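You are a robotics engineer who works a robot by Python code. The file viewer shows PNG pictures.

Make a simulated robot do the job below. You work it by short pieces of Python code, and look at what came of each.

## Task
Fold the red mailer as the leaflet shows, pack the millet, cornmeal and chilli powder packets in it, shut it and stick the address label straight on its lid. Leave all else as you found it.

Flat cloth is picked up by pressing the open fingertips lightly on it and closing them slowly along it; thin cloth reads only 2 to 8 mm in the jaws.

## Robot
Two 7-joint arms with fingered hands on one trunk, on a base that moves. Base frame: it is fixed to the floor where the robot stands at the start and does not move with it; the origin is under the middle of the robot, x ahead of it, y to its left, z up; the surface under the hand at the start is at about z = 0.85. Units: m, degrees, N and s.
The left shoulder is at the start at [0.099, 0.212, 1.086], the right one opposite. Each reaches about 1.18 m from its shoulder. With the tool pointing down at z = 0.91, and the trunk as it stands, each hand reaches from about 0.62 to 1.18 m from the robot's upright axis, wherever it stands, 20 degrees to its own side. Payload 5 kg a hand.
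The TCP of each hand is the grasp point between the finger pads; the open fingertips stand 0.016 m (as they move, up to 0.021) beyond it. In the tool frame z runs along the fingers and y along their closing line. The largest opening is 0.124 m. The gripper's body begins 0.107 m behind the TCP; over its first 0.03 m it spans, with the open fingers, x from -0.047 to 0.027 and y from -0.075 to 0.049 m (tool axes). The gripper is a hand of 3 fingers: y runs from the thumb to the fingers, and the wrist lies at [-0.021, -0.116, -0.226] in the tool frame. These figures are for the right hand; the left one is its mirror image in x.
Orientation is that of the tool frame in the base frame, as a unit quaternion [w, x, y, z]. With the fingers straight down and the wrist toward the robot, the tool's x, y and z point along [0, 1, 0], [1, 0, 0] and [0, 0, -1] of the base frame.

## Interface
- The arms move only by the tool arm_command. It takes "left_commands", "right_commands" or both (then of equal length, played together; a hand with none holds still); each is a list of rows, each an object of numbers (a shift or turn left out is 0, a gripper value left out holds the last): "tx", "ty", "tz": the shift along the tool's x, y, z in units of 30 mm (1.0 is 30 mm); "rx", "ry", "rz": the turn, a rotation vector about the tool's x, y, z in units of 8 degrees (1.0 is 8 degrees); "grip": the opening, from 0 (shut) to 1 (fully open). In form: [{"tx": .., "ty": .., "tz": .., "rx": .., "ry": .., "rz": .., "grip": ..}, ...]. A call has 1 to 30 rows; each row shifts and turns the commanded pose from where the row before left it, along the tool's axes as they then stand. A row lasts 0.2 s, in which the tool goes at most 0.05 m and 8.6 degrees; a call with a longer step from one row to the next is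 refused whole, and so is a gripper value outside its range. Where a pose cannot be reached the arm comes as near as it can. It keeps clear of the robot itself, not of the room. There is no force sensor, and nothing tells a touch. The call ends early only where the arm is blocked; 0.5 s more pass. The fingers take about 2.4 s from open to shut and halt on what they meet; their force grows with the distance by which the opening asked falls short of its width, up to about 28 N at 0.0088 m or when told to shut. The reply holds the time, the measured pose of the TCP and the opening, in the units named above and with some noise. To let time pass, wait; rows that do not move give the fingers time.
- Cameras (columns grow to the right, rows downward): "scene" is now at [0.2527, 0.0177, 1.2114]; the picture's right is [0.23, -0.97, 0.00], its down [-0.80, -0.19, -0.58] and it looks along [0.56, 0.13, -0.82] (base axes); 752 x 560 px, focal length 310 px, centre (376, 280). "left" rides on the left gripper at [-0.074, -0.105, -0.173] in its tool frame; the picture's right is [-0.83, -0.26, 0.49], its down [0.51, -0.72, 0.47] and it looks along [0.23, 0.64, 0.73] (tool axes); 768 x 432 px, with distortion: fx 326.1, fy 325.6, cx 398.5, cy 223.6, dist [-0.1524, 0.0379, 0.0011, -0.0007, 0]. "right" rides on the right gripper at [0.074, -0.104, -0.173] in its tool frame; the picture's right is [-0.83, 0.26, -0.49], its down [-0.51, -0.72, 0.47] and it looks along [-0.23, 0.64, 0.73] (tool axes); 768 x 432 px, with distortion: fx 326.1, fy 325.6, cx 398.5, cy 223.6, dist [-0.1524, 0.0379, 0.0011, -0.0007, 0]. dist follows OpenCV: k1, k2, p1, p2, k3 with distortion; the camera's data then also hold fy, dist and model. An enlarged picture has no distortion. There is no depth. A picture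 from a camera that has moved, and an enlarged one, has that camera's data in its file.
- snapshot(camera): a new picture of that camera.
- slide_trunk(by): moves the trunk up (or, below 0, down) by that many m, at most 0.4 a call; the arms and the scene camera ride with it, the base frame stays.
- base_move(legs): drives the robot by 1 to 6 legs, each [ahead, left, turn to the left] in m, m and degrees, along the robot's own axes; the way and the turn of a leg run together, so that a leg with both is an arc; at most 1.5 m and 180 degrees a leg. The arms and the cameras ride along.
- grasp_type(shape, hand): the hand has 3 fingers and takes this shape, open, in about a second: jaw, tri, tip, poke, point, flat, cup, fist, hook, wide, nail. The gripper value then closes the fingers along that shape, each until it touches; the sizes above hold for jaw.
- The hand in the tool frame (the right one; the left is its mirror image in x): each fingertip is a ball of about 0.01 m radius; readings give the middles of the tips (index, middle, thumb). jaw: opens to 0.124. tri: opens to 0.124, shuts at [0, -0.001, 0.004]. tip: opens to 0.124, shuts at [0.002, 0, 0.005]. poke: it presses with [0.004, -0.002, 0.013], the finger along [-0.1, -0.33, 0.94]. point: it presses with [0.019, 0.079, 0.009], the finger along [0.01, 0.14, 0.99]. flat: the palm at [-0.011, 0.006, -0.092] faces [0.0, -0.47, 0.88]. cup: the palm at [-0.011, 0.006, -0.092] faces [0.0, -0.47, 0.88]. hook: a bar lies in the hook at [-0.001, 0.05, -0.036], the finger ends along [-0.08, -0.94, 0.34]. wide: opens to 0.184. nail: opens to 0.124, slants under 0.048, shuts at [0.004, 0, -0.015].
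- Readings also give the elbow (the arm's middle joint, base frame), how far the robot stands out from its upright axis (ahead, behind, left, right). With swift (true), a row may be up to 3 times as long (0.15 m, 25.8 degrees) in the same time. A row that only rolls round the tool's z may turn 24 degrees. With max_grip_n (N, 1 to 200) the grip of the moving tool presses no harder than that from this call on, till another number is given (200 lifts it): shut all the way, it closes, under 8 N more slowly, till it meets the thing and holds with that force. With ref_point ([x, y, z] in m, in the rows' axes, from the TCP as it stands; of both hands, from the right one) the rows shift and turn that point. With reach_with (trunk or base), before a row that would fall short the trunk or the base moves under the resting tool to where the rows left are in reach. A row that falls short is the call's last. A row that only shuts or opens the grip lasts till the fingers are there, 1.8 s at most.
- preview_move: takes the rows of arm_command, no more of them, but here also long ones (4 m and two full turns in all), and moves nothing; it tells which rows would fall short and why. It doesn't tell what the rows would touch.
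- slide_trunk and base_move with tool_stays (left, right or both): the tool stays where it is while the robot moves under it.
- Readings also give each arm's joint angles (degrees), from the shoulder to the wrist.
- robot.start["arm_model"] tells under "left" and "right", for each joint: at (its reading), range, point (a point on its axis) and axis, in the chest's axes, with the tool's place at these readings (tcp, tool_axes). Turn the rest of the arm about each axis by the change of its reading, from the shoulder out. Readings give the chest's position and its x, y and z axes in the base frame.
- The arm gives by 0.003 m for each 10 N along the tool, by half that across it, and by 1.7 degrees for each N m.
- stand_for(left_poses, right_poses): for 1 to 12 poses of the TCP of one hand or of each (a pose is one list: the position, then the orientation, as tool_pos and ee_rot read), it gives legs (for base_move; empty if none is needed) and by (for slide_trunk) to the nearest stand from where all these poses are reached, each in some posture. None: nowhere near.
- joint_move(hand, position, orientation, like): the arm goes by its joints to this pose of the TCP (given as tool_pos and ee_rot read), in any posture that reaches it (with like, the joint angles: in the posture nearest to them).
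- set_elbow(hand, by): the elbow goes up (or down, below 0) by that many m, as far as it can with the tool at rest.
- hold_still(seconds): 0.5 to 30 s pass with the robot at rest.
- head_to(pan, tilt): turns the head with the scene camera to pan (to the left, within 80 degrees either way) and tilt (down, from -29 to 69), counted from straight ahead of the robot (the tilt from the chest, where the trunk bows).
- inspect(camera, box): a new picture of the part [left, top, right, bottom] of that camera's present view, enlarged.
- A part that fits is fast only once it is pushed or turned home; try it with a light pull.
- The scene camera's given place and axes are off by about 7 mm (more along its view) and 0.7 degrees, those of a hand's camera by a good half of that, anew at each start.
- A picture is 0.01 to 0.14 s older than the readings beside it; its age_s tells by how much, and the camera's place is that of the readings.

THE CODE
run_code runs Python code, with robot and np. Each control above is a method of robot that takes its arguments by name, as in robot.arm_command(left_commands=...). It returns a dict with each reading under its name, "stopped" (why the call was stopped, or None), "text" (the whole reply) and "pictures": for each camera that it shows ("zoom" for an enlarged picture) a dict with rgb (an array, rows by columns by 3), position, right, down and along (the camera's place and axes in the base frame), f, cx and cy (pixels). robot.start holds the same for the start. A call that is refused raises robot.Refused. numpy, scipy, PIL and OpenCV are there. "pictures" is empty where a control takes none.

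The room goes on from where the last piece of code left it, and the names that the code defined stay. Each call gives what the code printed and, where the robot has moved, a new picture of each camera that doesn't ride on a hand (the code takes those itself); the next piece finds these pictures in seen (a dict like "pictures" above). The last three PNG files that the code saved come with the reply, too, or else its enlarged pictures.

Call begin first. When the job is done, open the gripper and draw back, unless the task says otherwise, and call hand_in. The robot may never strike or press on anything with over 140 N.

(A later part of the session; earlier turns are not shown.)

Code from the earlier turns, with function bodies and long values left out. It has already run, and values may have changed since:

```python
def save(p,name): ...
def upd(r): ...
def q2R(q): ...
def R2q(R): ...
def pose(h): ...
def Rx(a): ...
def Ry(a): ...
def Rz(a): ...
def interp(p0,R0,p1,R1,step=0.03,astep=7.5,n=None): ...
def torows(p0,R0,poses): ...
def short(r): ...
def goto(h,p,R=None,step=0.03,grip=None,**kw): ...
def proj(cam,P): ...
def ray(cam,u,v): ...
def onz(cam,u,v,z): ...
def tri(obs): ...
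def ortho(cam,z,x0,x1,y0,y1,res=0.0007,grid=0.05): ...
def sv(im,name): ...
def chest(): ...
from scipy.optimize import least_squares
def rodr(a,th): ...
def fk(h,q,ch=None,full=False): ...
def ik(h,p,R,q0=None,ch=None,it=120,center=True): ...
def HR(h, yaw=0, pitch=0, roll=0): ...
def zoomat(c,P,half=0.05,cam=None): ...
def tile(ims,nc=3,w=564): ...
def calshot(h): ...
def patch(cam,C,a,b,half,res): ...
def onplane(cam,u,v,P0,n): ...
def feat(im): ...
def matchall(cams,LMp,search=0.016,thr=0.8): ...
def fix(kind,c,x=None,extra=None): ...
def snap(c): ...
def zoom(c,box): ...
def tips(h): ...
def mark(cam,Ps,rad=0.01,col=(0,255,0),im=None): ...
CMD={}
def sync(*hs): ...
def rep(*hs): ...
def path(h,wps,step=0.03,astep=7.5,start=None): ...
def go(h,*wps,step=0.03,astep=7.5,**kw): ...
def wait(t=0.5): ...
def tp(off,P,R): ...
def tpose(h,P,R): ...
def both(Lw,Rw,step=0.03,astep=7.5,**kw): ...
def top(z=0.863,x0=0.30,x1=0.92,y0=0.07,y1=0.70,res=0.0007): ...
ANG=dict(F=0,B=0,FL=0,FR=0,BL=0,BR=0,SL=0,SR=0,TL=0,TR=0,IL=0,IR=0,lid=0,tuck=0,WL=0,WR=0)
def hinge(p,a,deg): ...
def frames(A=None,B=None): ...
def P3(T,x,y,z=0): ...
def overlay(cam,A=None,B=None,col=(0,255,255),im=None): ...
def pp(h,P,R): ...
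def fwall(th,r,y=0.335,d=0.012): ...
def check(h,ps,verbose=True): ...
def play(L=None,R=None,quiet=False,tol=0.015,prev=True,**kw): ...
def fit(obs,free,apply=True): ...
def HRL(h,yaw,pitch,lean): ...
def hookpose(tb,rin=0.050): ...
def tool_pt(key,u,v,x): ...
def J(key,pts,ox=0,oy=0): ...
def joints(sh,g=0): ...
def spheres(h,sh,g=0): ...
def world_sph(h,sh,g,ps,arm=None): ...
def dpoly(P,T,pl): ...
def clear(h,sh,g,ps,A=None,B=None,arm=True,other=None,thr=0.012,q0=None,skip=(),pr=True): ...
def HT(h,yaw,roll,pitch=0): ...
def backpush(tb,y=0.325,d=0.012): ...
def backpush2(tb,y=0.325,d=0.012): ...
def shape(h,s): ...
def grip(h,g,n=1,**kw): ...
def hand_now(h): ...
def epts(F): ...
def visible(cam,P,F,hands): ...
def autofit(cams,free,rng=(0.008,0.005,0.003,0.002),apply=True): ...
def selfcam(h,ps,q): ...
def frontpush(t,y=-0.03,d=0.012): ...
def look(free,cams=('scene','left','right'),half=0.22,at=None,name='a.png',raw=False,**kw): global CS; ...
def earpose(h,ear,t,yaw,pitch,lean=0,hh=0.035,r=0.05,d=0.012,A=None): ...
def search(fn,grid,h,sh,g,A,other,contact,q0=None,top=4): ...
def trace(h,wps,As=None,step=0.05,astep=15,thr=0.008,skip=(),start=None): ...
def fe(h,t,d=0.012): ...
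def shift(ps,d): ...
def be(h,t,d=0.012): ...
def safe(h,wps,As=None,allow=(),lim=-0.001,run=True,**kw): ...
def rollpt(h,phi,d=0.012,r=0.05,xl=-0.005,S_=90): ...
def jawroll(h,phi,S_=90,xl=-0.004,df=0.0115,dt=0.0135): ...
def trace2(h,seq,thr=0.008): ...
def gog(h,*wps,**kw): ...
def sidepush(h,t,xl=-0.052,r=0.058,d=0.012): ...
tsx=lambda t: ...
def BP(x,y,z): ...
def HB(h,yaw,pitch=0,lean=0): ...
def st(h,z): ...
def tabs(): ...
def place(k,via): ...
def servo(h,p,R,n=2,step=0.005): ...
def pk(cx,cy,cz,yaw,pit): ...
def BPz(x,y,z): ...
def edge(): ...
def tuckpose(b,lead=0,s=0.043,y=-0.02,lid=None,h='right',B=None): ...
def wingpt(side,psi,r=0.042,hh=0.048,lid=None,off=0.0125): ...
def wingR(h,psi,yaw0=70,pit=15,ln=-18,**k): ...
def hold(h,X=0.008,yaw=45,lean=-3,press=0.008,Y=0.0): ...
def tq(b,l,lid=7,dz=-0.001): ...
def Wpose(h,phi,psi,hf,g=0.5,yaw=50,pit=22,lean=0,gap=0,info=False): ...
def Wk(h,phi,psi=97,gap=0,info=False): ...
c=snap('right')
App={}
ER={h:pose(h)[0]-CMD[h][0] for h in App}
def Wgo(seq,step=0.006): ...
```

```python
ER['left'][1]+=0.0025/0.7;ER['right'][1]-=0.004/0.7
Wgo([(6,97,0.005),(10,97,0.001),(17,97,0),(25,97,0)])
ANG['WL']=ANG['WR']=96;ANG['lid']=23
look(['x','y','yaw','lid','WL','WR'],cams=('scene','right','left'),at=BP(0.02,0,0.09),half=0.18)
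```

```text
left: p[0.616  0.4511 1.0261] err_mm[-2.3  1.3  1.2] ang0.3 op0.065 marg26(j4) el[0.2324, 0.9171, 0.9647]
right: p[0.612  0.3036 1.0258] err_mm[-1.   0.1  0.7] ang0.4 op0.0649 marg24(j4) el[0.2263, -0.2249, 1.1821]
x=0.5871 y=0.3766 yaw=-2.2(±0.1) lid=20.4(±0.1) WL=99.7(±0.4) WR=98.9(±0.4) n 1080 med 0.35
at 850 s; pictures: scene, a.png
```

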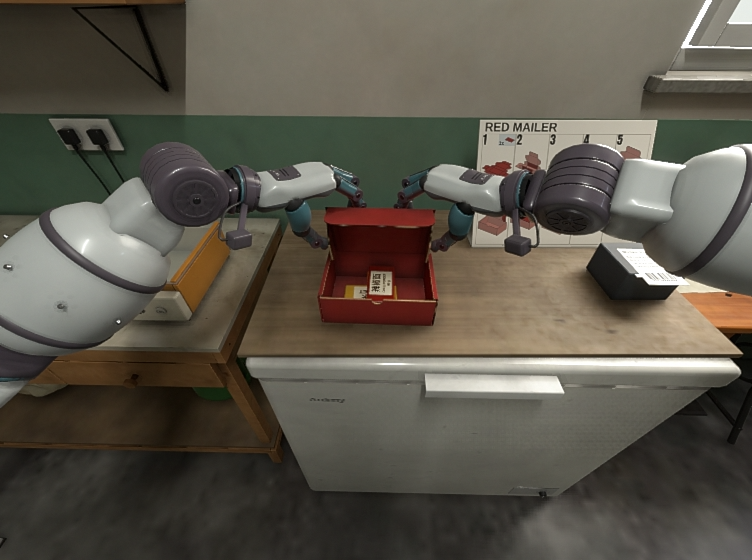

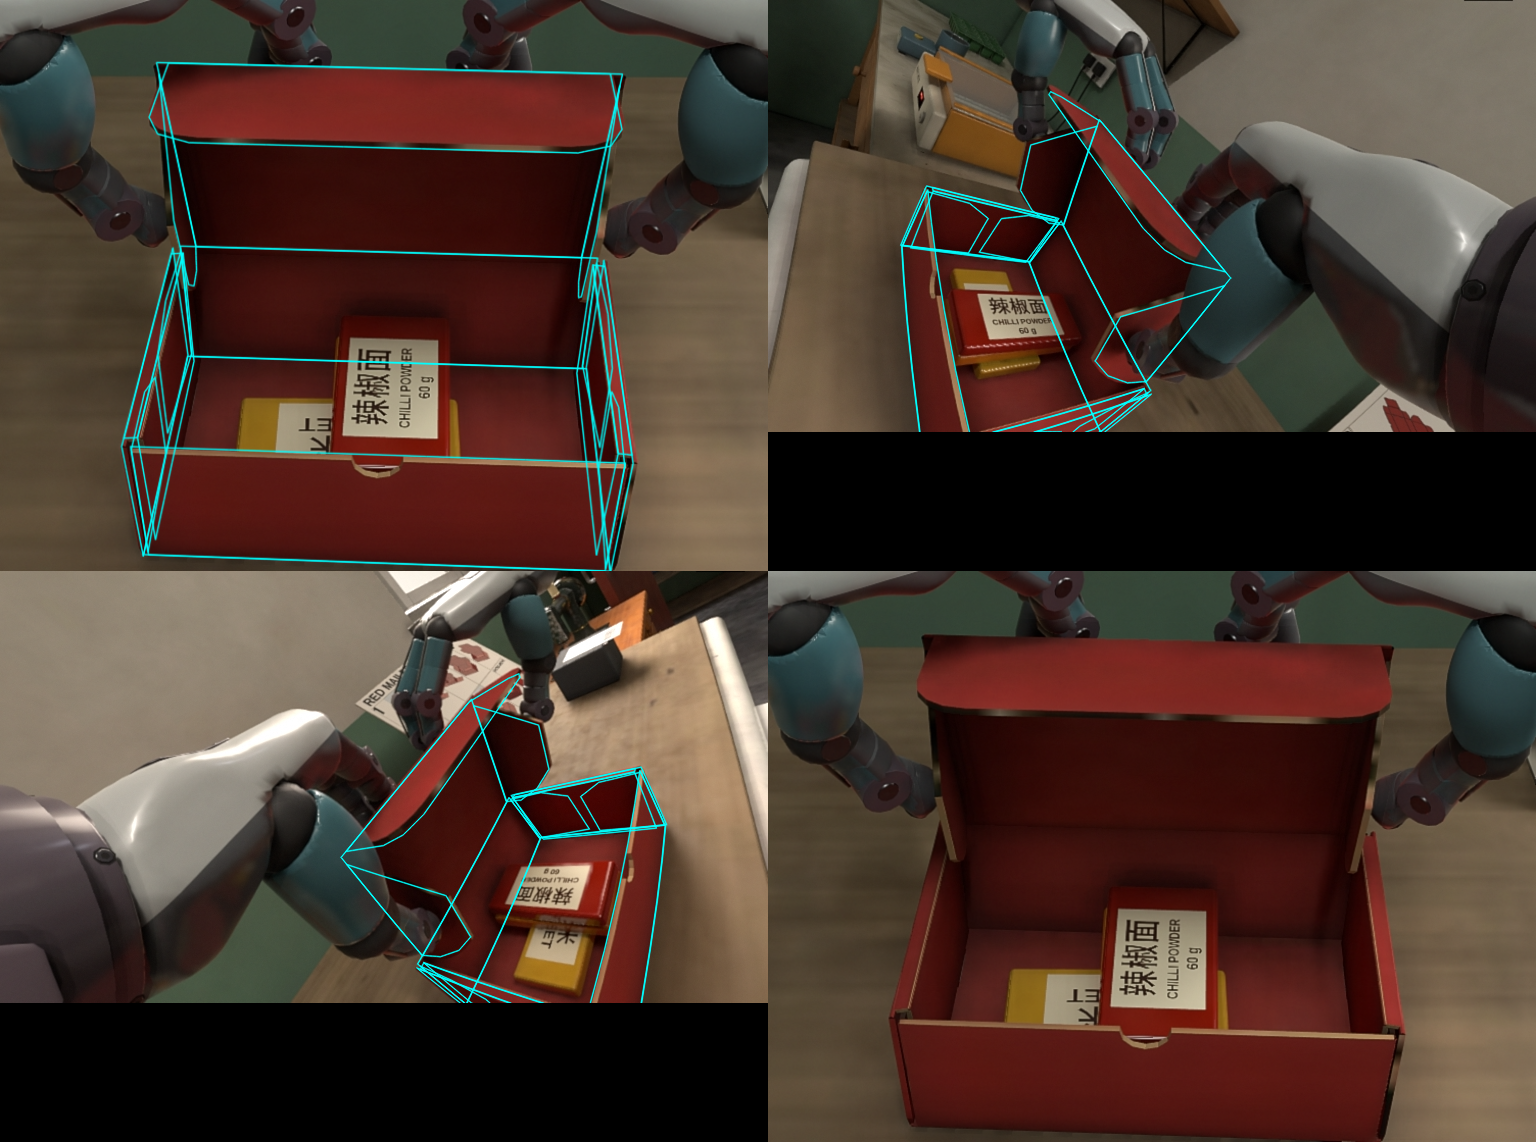

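```python
Wgo([(28,96,-0.002),(35,96,-0.003),(41,96,-0.003)])
ANG['lid']=38
look(['x','y','yaw','lid','WL','WR'],cams=('scene','right','left'),at=BP(0.0,0,0.08),half=0.18)
```

```text
left: p[0.5932 0.4531 1.0005] err_mm[-1.3  2.6  0.3] ang0.3 op0.0663 marg22(j4) el[0.1852, 0.9368, 0.9412]
right: p[0.5859 0.3008 1.001 ] err_mm[-1.5 -2.6  0.5] ang0.3 op0.0658 marg19(j4) el[0.1969, -0.243, 1.1352]
x=0.5856 y=0.3758 yaw=-2.7(±0.1) lid=37.0(±0.1) WL=97.8(±0.8) WR=96.4(±0.8) n 938 med 0.38
at 852 s; pictures: scene, a.png
```

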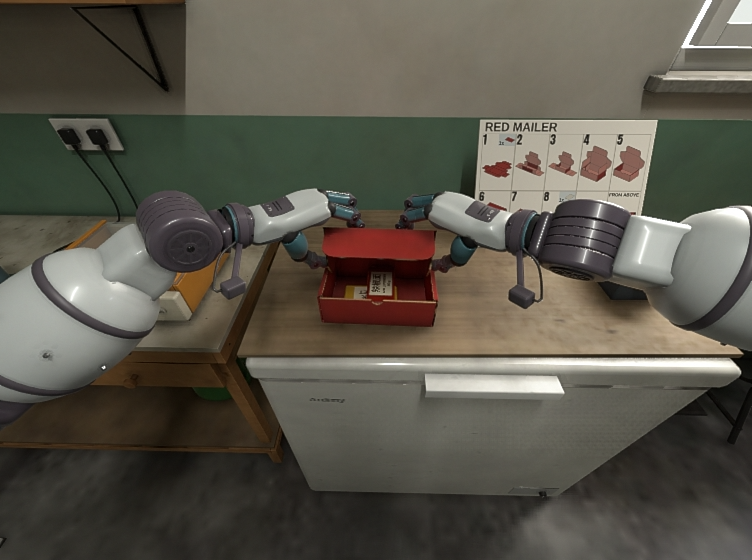

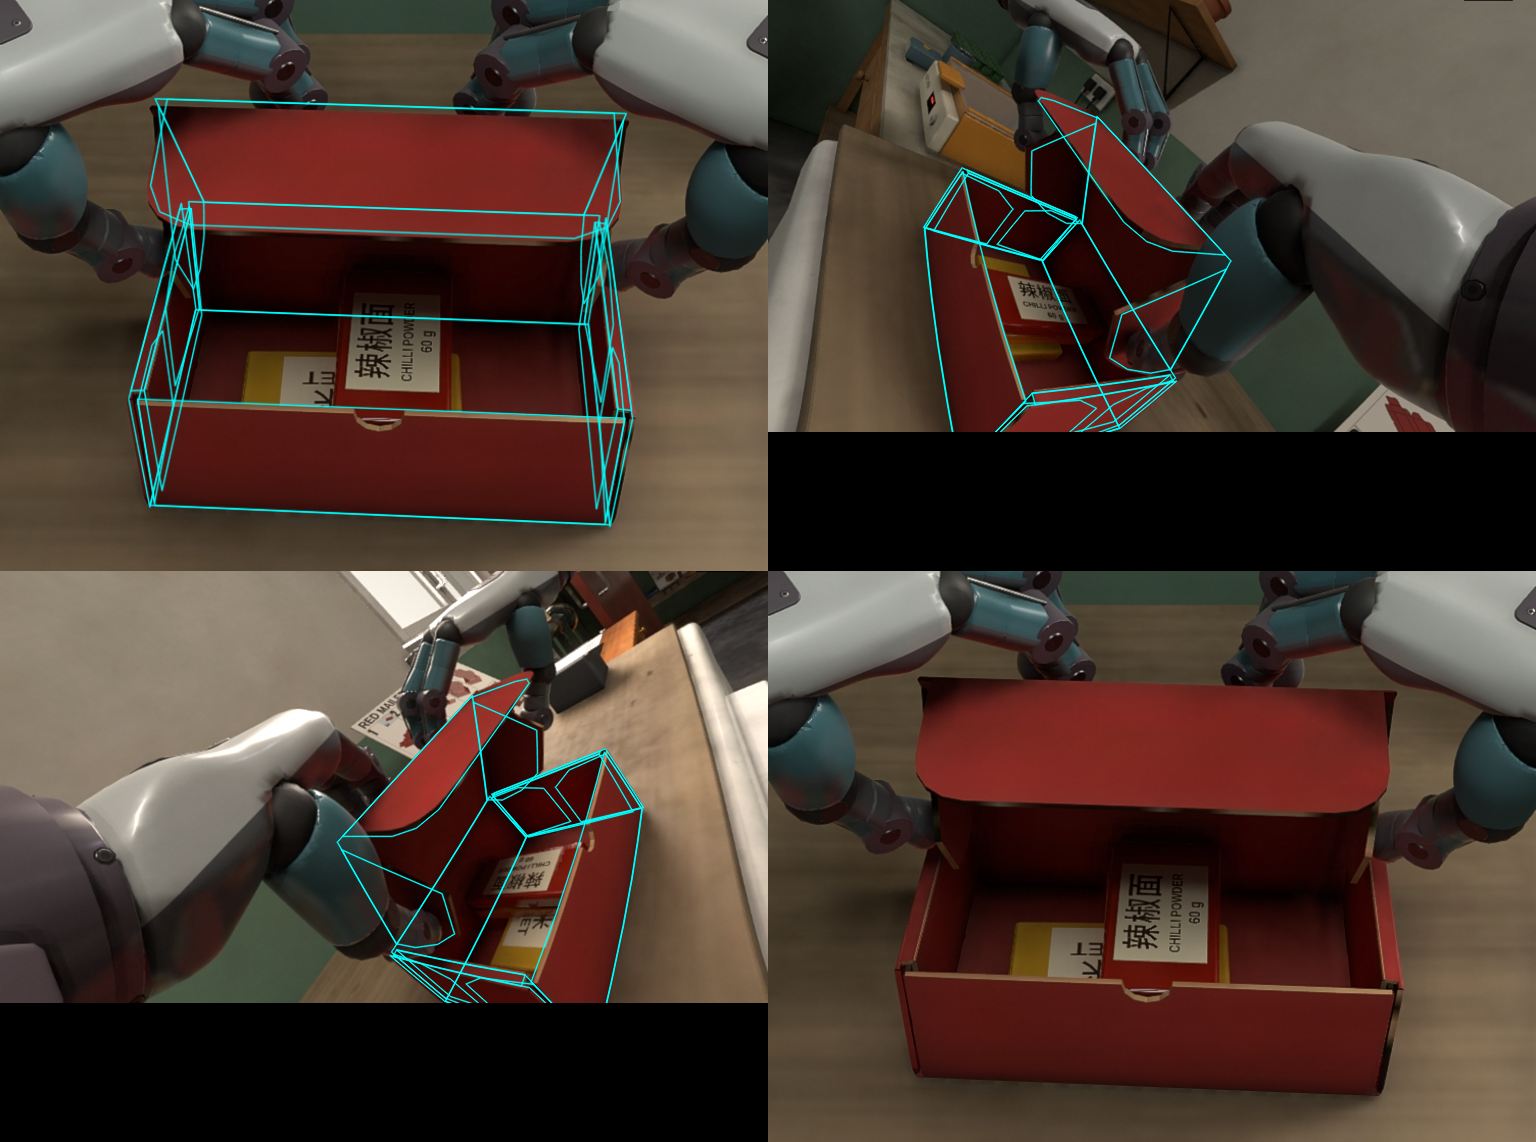

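```python
Wgo([(47,95,-0.002),(53,94,-0.001)])
both([(CMD['left'][0]+[0,0.010,0],CMD['left'][1])],[(CMD['right'][0]+[0,-0.010,0],CMD['right'][1])],step=0.003)
ANG['lid']=51;ANG['WL']=ANG['WR']=90
look(['x','y','yaw','lid','tuck','B','F'],cams=('scene','right','left'),at=BP(0.0,0,0.08),half=0.18)
```

```text
left: p[0.5853 0.4533 0.983 ] err_mm[-1.1  1.3  1. ] ang0.2 op0.0662 marg22(j4) el[0.1607, 0.951, 0.9362]
right: p[0.5771 0.2994 0.9819] err_mm[-0.7 -1.6 -0.3] ang0.1 op0.0662 marg18(j4) el[0.1768, -0.2468, 1.1]
left: p[0.5857 0.4624 0.9831] err_mm[-0.7  0.4  1.1] ang0.2 op0.0651 marg22(j4) el[0.1515, 0.9573, 0.9409]
right: p[0.5776 0.2903 0.9825] err_mm[-0.2 -0.7  0.3] ang0.2 op0.0657 marg18(j4) el[0.1705, -0.2523, 1.1028]
x=0.5852 y=0.3756 yaw=-2.6(±0.1) lid=41.6(±0.2) tuck=67.8(±0.3) B=93.8(±0.2) F=90.2(±0.2) n 1047 med 0.28
at 855 s; pictures: scene, a.png
```

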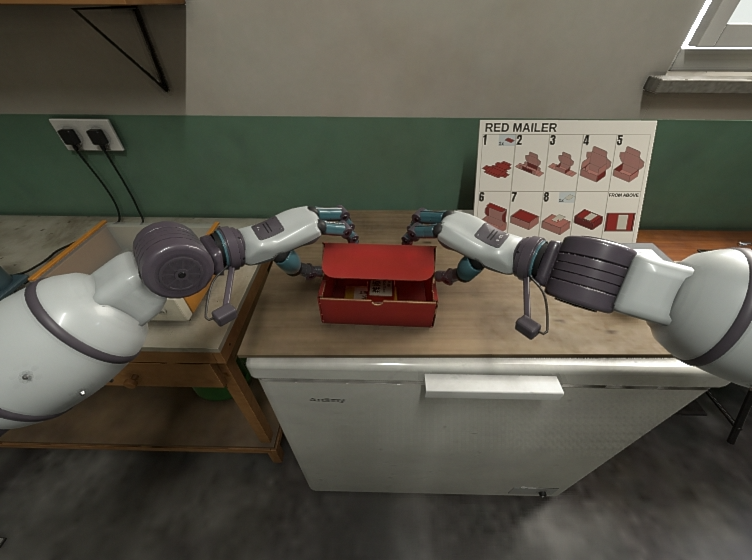

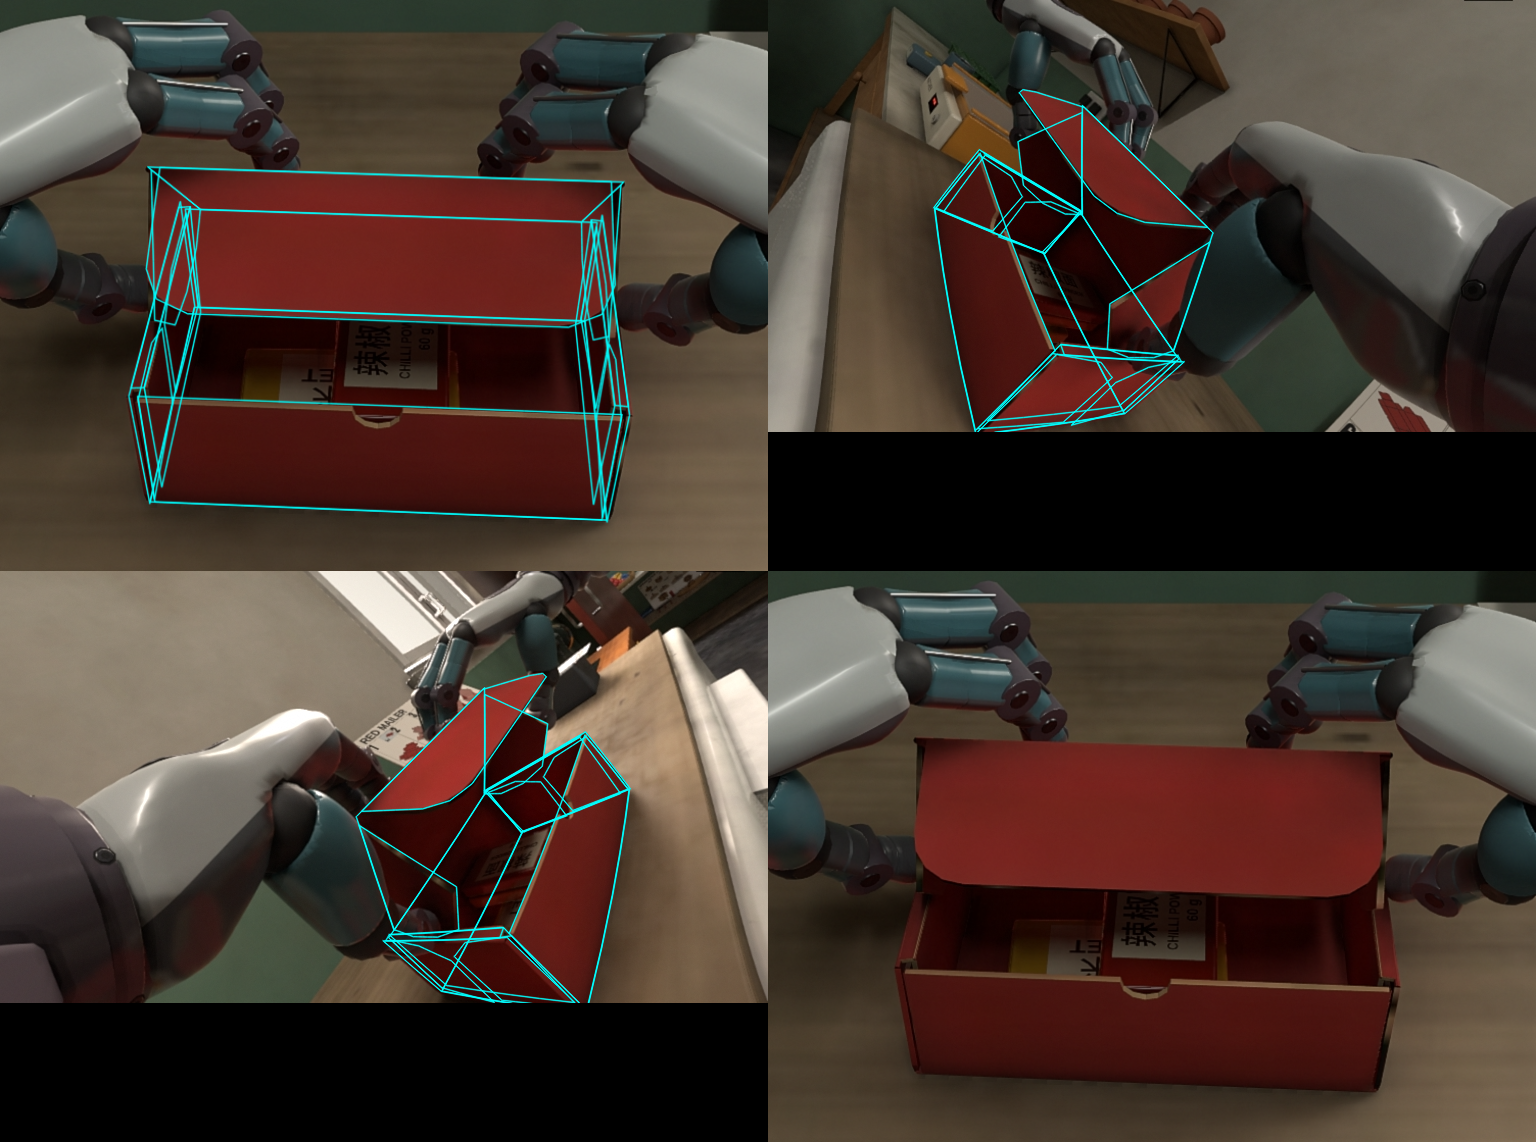

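```python
nl=frames()['lid'][:3,2]  # inner normal
print(nl)
def both_d(d,dy=0,step=0.004):
    both([(CMD['left'][0]+d+[0,dy,0],CMD['left'][1])],[(CMD['right'][0]+d+[0,-dy,0],CMD['right'][1])],step=step)
both_d(np.zeros(3),0.008)
both_d(np.array([-0.005,0,-0.015]))
ANG['lid']+=8
look(['x','y','yaw','lid','tuck','B'],cams=('scene','right','left'),at=BP(0.0,0,0.08),half=0.18,name='b.png')
both_d(np.array([0.010,0,0.016]));wait(2)
ANG['lid']-=3
look(['x','y','yaw','lid','tuck','B'],cams=('scene','right','left'),at=BP(0.0,0,0.08),half=0.18,rng=(0.012,0.008,0.005,0.003,0.002))
Li=np.linalg.inv(frames()['lid']);print(np.round([Li@np.r_[tips(h)[0],1] for h in('left','right')],4))
```

```text
[-0.70080596  0.03142579 -0.7126594 ]
left: p[0.5843 0.4713 0.9822] err_mm[-2.1  1.3  0.2] ang0.1 op0.0651 marg22(j4) el[0.1494, 0.962, 0.9469]
right: p[0.5785 0.2808 0.9822] err_mm[ 0.7 -2.2 -0. ] ang0.1 op0.0652 marg18(j4) el[0.1639, -0.2521, 1.108]
left: p[0.5808 0.4708 0.9691] err_mm[-0.6  0.8  2.1] ang0.3 op0.0651 marg22(j4) el[0.1419, 0.9653, 0.9402]
right: p[0.5717 0.2813 0.9682] err_mm[-1.1 -1.7  1. ] ang0.1 op0.0655 marg18(j4) el[0.1581, -0.2587, 1.0933]
x=0.5857 y=0.3759 yaw=-2.5(±0.1) lid=52.1(±0.3) tuck=67.8(±0.4) B=92.9(±0.2) n 1023 med 0.43
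left: p[0.591  0.4707 0.984 ] err_mm[-0.4  0.7  1. ] ang0.1 op0.065 marg23(j4) el[0.153, 0.961, 0.949]
right: p[0.5836 0.2835 0.9847] err_mm[0.8 0.5 1.5] ang0.2 op0.0651 marg19(j4) el[0.166, -0.2519, 1.1094]
x=0.5847 y=0.3764 yaw=-2.4(±0.1) lid=46.7(±0.5) tuck=72.5(±1.2) B=94.0(±0.3) n 817 med 0.3
[[ 0.2274  0.059  -0.0242  1.    ]
 [ 0.2268 -0.0576 -0.0233  1.    ]]
at 860 s; pictures: scene, b.png, a.png
```

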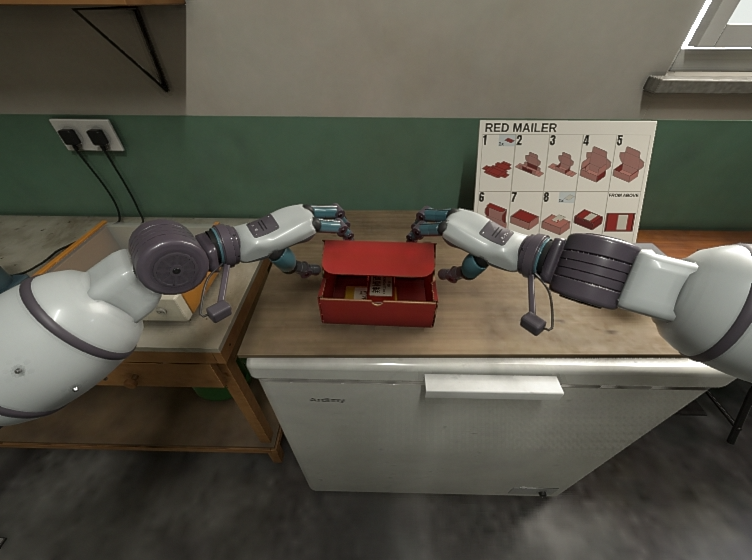

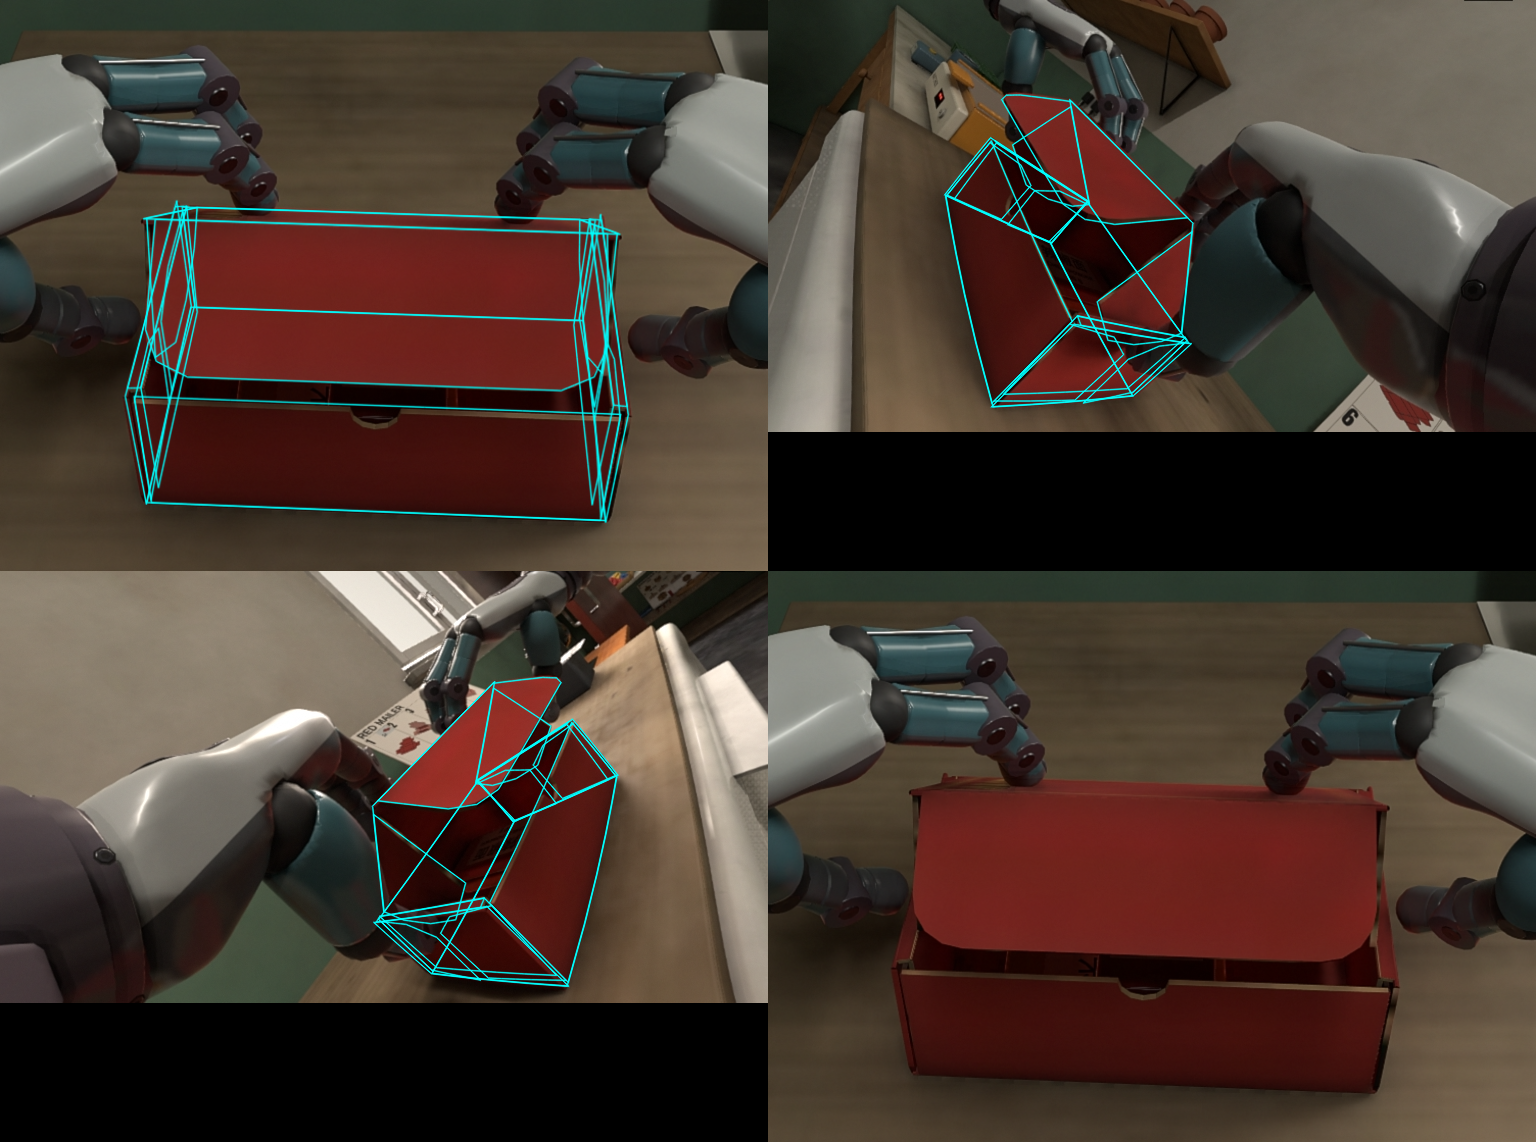

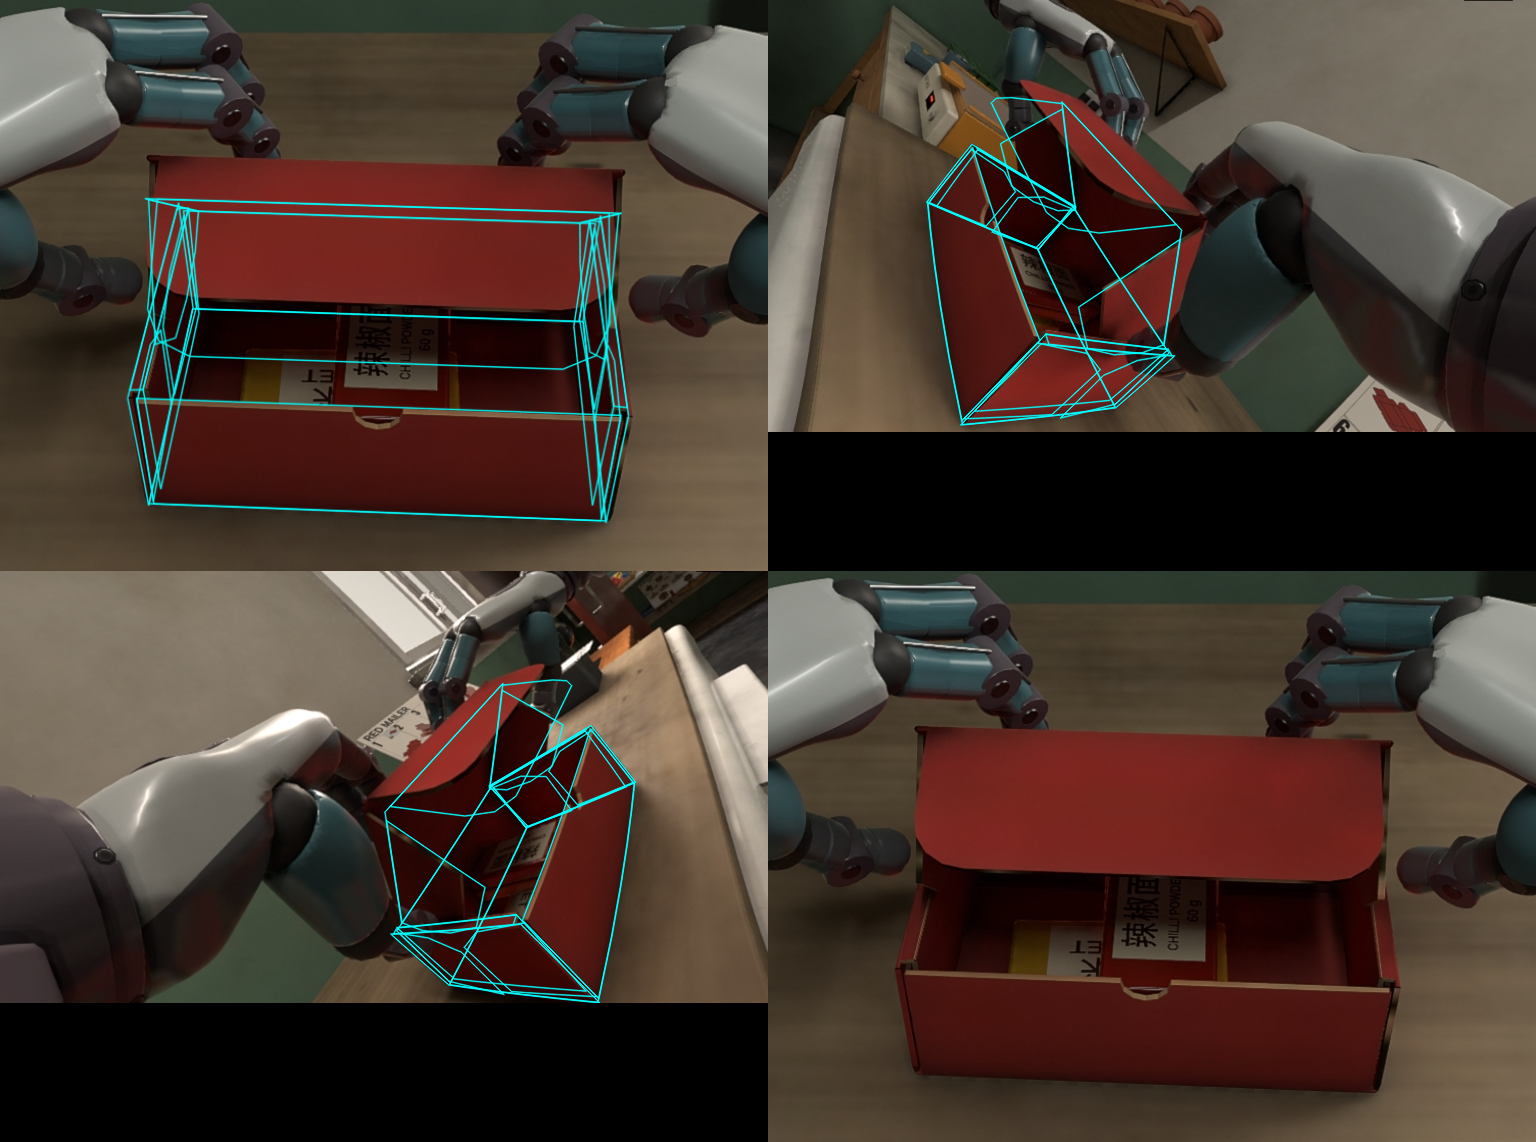

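```python
ANG.update(lid=39,tuck=68,B=93.3)
look(['x','y','yaw','lid','tuck','B'],cams=('scene','right','left'),at=BP(0.0,0,0.08),half=0.18,name='b.png')
Li=np.linalg.inv(frames()['lid']);print(np.round([Li@np.r_[tips(h)[0],1] for h in('left','right')],4))
RL=CMD['left'][1];OIL=pose('left')[1].T@(tips('left')[0]-pose('left')[0])
def Lpose(tot,hf=0.065,y=0.055,off=0.0125):
    A={'lid':tot-(ANG['B']-90)};return tp(OIL,P3(frames(A)['lid'],0.142+hf,y,-off),RL),A
for tot in(45,53,60,68):
    ps,A=Lpose(tot);clear('left','jaw',0.53,ps,A,thr=0.015)
def Tpose(tot,b,s=0.042,y=0.0,R=None,off=0.0125):
    A={'lid':tot-(ANG['B']-90),'tuck':b};R=HB('right',65,15,38) if R is None else R
    return pp('right',P3(frames(A)['tuck'],0.275+s,y,-off),R),A
q=None
for tot,b,s in((53,55,0.042),(53,68,0.042),(53,90,0.042),(54,109,0.042),(61,109,0.04),(68,107,0.033)):
    ps,A=Tpose(tot,b,s);A['tuck']=max(b,68);pl,_=Lpose(tot);ol=world_sph('left','jaw',0.53,pl,ik('left',*pl)['q'])
    _,s_=clear('right','point',0,ps,A,q0=q,other=ol,thr=0.015);q=s_['q']
```

```text
x=0.5846 y=0.3762 yaw=-2.4(±0.0) lid=39.5(±0.2) tuck=68.4(±0.3) B=93.6(±0.2) n 1148 med 0.3
[[ 0.2301  0.0592 -0.0125  1.    ]
 [ 0.2293 -0.0575 -0.0118  1.    ]]
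   ep0.0 m25 q[66, 51, -37, 119, 71, -30, -18]  SL/ttip:-4 TL/ttip:-2 lid/itip:-2 lid/idip:3 IL/ttip:3 lid/i2:5 SL/t3:5 TL/t3:6 lid/i1:8
   ep0.0 m25 q[65, 51, -37, 119, 70, -30, -18]  SL/ttip:-4 lid/itip:-2 TL/ttip:-1 IL/ttip:3 lid/idip:4 FL/ttip:4 SL/t3:4 TL/t3:6 lid/i2:7
   ep0.0 m24 q[64, 52, -37, 120, 70, -29, -18]  SL/ttip:-4 lid/itip:-2 FL/ttip:-1 TL/ttip:3 IL/ttip:3 SL/t3:4 lid/idip:5 TL/t3:7 FL/t3:7
   ep0.0 m23 q[63, 52, -37, 121, 69, -28, -18]  SL/ttip:-3 FL/ttip:-2 lid/itip:-2 IL/ttip:3 SL/t3:5 lid/idip:6 FL/t3:6 WL/ttip:8 TL/ttip:9
   ep0.0 m5 q[105, 68, -86, 139, 19, -29, 28]  tuck/itip:11
   ep0.0 m5 q[102, 68, -84, 139, 18, -28, 28]  tuck/itip:1 tuck/idip:10 tuck/t2:14 tuck/t3:14
   ep0.0 m7 q[99, 67, -83, 137, 16, -28, 27]  tuck/itip:1 tuck/idip:10
   ep0.0 m8 q[98, 66, -82, 136, 15, -26, 27]  tuck/itip:0 tuck/idip:9 tuck/m1:12 tuck/m2:13
   ep0.0 m9 q[95, 66, -82, 135, 12, -26, 28]  tuck/itip:0 tuck/idip:8 tuck/m1:9 tuck/m2:10 tuck/i2:14
   ep0.0 m9 q[93, 66, -81, 135, 10, -26, 29]  tuck/itip:-0 tuck/m1:8 tuck/idip:8 tuck/m2:8 F/itip:10 lid/m1:11 lid/m2:12 tuck/i2:13 tuck/mdip:15
at 860 s; pictures: b.png
```

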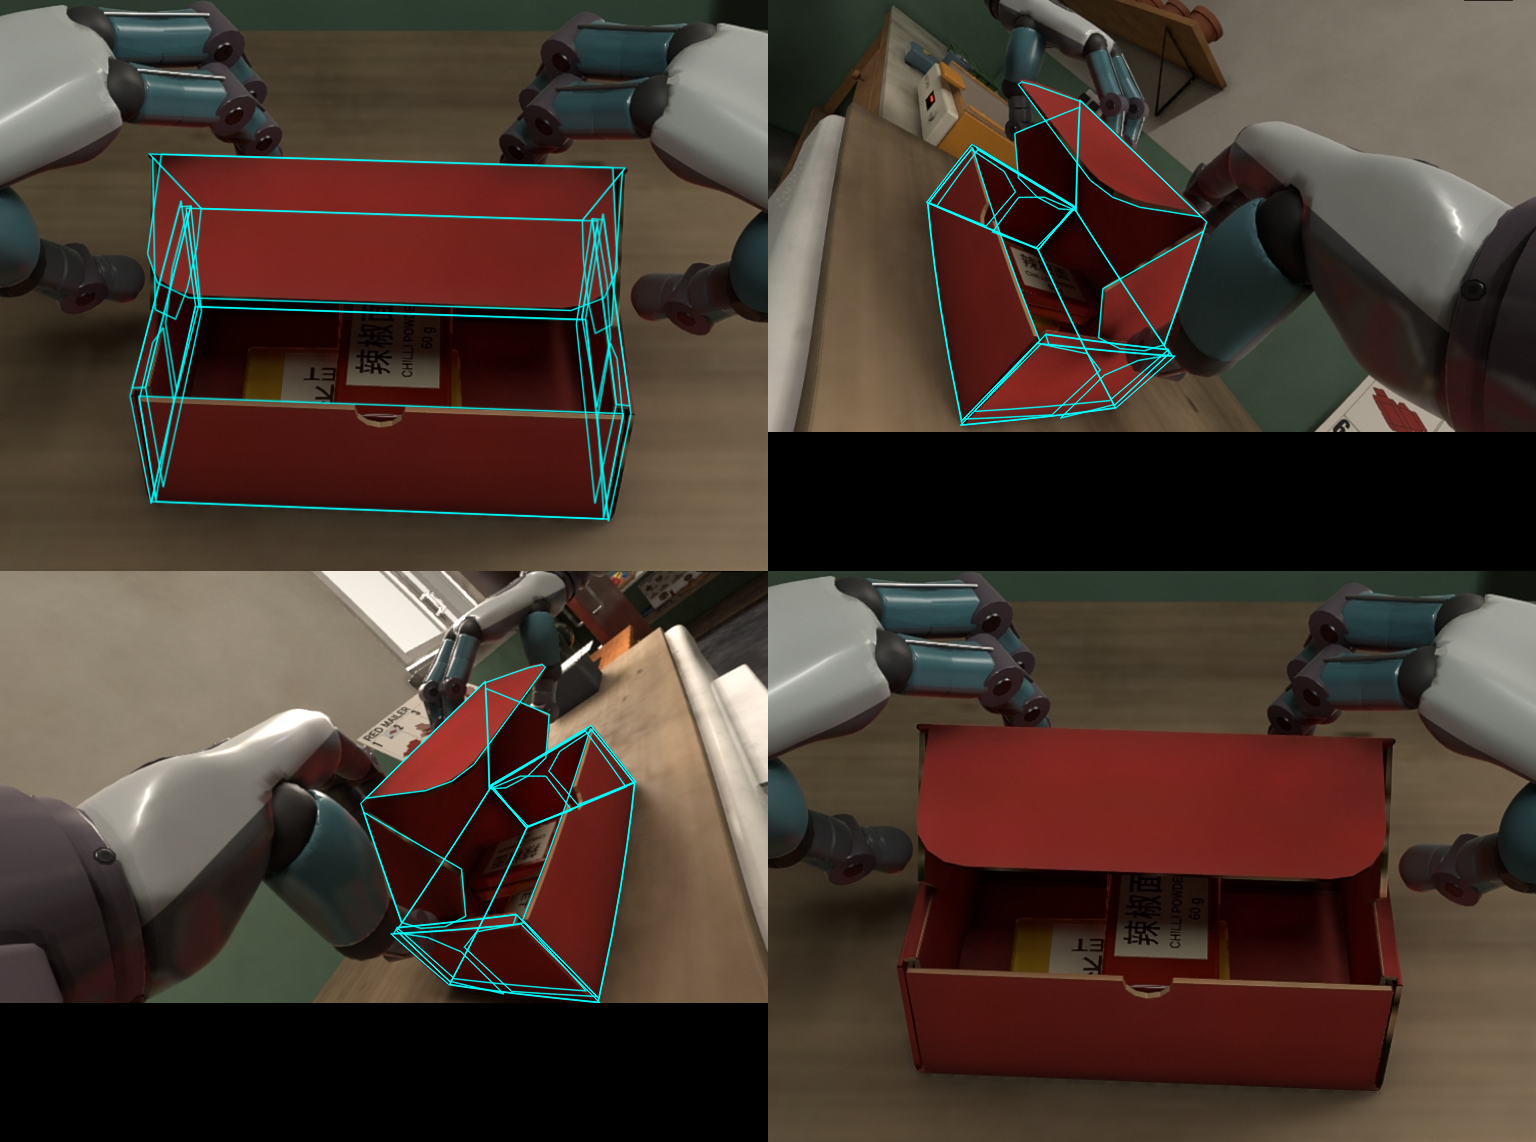

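```python
r=upd(robot.base_move(legs=[[-0.06,0,0]],tool_stays='both'));print(r['stopped']);wait(1);sync();rep()
def Lp(tot,hf=0.065,y=0.067): 
    ps,A=Lpose(tot,hf,y);return (ps[0]-np.array([-0.001,0.001,0.001]),ps[1])
go('left',Lp(45,0.08),Lp(50,0.068),Lp(52),step=0.005)
p,R=CMD['right']
safe('right',[(p+[0.005,-0.03,0.02],R),(p+[-0.03,-0.12,0.06],R),(BP(-0.13,-0.2,0.17),HB('right',65,15,30))],[{'lid':49}]*3,quiet=True)
shape('right','point');grip('right',0,1)
ANG['lid']=48
look(['x','y','yaw','lid','tuck','B'],cams=('scene','right','left'),at=BP(0.0,0,0.08),half=0.18)
Li=np.linalg.inv(frames()['lid']);print(np.round(Li@np.r_[tips('left')[0],1],4))
q=None
for tot,b,s in((53,55,0.042),(53,90,0.042),(54,109,0.042),(68,107,0.033)):
    ps,A=Tpose(tot,b,s);A['tuck']=max(b,68);pl,_=Lpose(tot);ol=world_sph('left','jaw',0.53,pl,ik('left',*pl)['q'])
    _,s_=clear('right','point',0,ps,A,q0=q,other=ol,thr=0.015);q=s_['q']
```

```text
None
left: p[0.5896 0.4705 0.984 ] err_mm[0. 0. 0.] ang0.0 op0.0653 marg32(j4) el[0.1278, 0.9366, 0.9476]
right: p[0.5821 0.283  0.9845] err_mm[0. 0. 0.] ang0.0 op0.0653 marg28(j4) el[0.1475, -0.2354, 1.1216]
left: p[0.6007 0.4769 0.9615] err_mm[ 0.9 -0.   1.5] ang0.3 op0.0666 marg34(j4) el[0.1277, 0.9299, 0.9385]
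trace right: marg9.0 ep0 cam0.052 
x=0.5828 y=0.3760 yaw=-2.3(±0.1) lid=48.0(±0.3) tuck=67.5(±0.4) B=93.0(±0.2) n 1042 med 0.31
[ 0.2029  0.0667 -0.0125  1.    ]
   ep0.0 m13 q[63, 49, -33, 131, 50, -44, -19]  tuck/itip:11
   ep0.0 m15 q[61, 49, -34, 129, 49, -41, -21]  tuck/itip:1 tuck/idip:10
   ep0.0 m17 q[61, 49, -35, 127, 49, -40, -23]  tuck/itip:0 tuck/idip:9 tuck/m1:12 tuck/m2:13
   ep0.0 m17 q[59, 49, -35, 127, 47, -38, -23]  tuck/itip:-0 tuck/m1:8 tuck/idip:8 tuck/m2:8 F/itip:10 lid/m1:11 lid/m2:12 tuck/i2:13 tuck/mdip:15
at 872 s; pictures: scene, a.png
```

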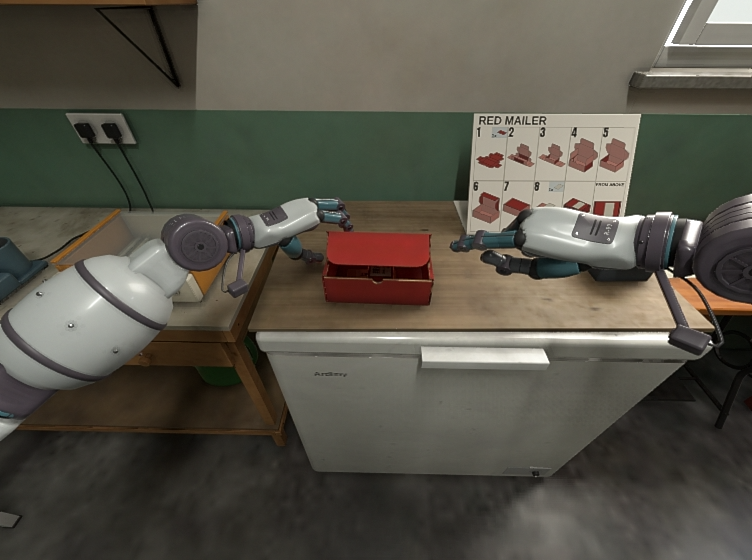

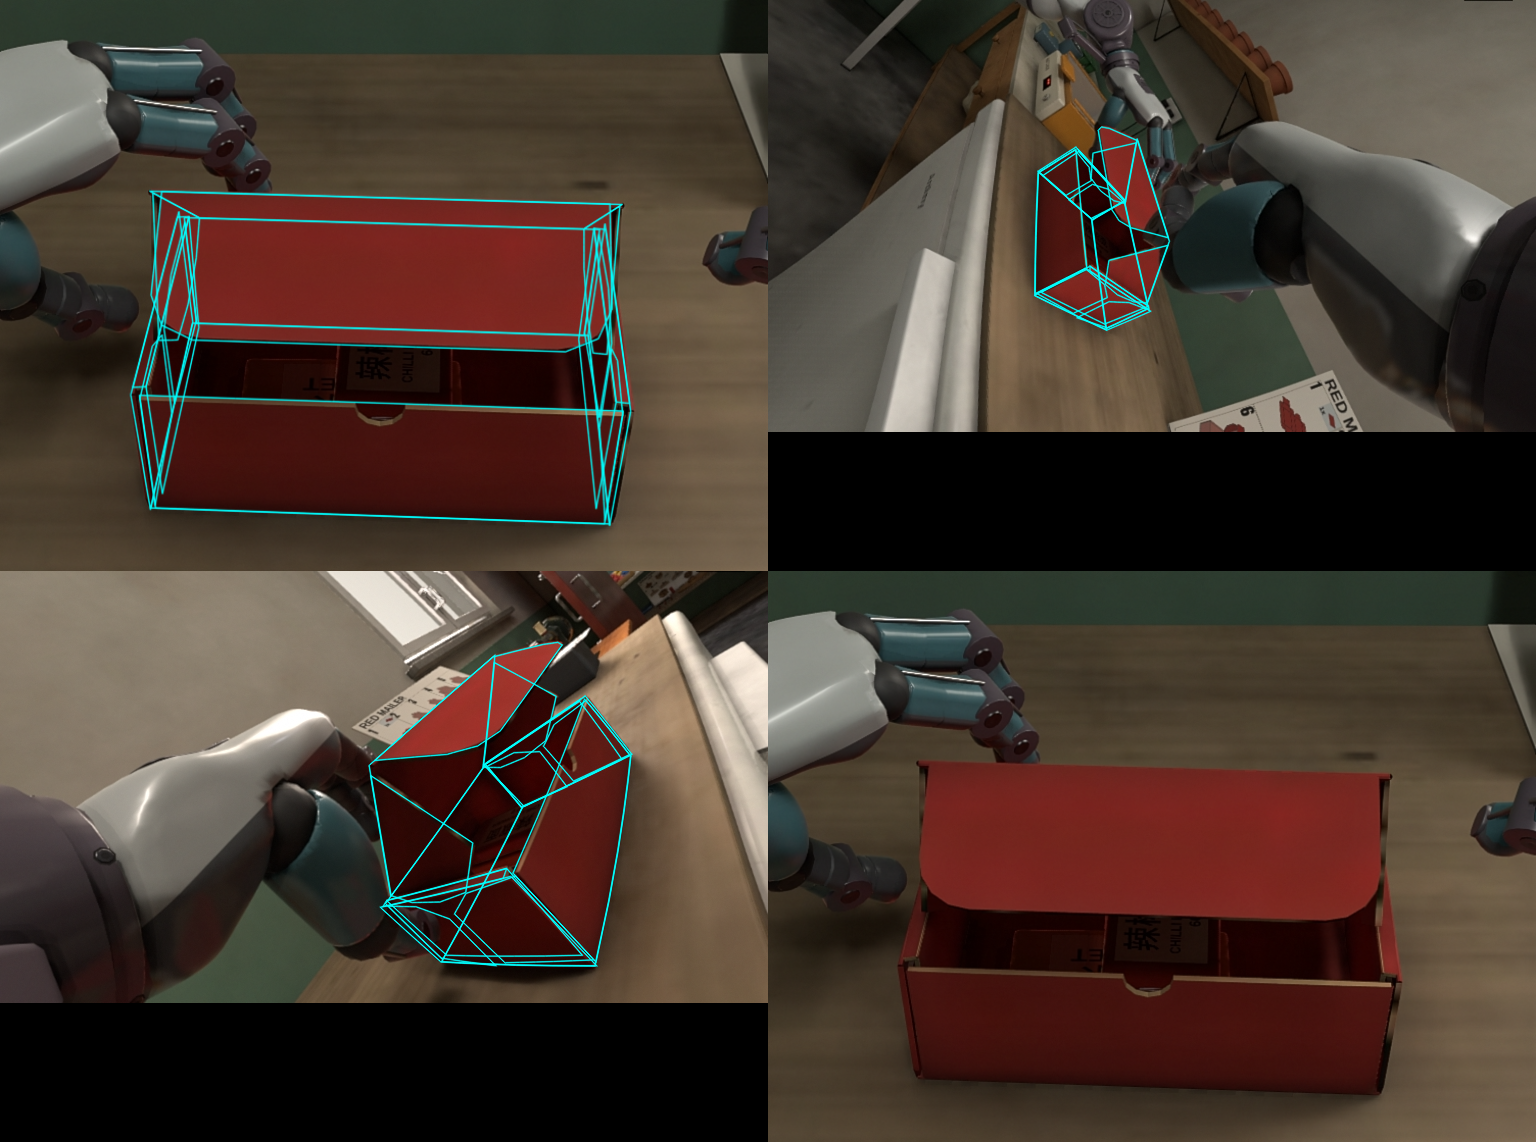

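```python
tot=ANG['lid']+ANG['B']-90
ps=Tpose(tot,52)[0]
safe('right',[(ps[0]+[-0.01,-0.05,0.03],ps[1]),ps])
ER['right']=pose('right')[0]-CMD['right'][0]
def Tp(tot,b,s=0.042,y=0.005):
    ps=Tpose(tot,b,s,y)[0];return (ps[0]-ER['right']*0.7,ps[1])
go('right',*[Tp(tot,b) for b in(66,76,86,96)],step=0.005)
ANG['tuck']=94
look(['x','y','yaw','lid','tuck','B'],cams=('scene','right','left'),at=BP(0.0,0,0.08),half=0.18)
F=frames();print(np.round(np.linalg.inv(F['tuck'])@np.r_[tips('right')[0],1],4),np.round(np.linalg.inv(F['lid'])@np.r_[tips('left')[0],1],4))
```

```text
trace right: marg11.0 ep0 cam0.041 
right: p[0.4998 0.3022 0.9949] err_mm[-0.5  0.7 -0.3] ang0.3 op0.0 marg13(j4) el[0.0954, -0.1765, 0.9212]
right: p[0.5093 0.3055 0.9653] err_mm[-1.9 -0.2  1. ] ang0.3 op0.0 marg16(j4) el[0.09, -0.1749, 0.913]
x=0.5820 y=0.3751 yaw=-2.2(±0.1) lid=50.8(±0.3) tuck=87.7(±0.7) B=92.2(±0.3) n 840 med 0.33
[ 0.3133  0.003  -0.0096  1.    ] [ 0.2045  0.0669 -0.0113  1.    ]
at 876 s; pictures: scene, a.png
```

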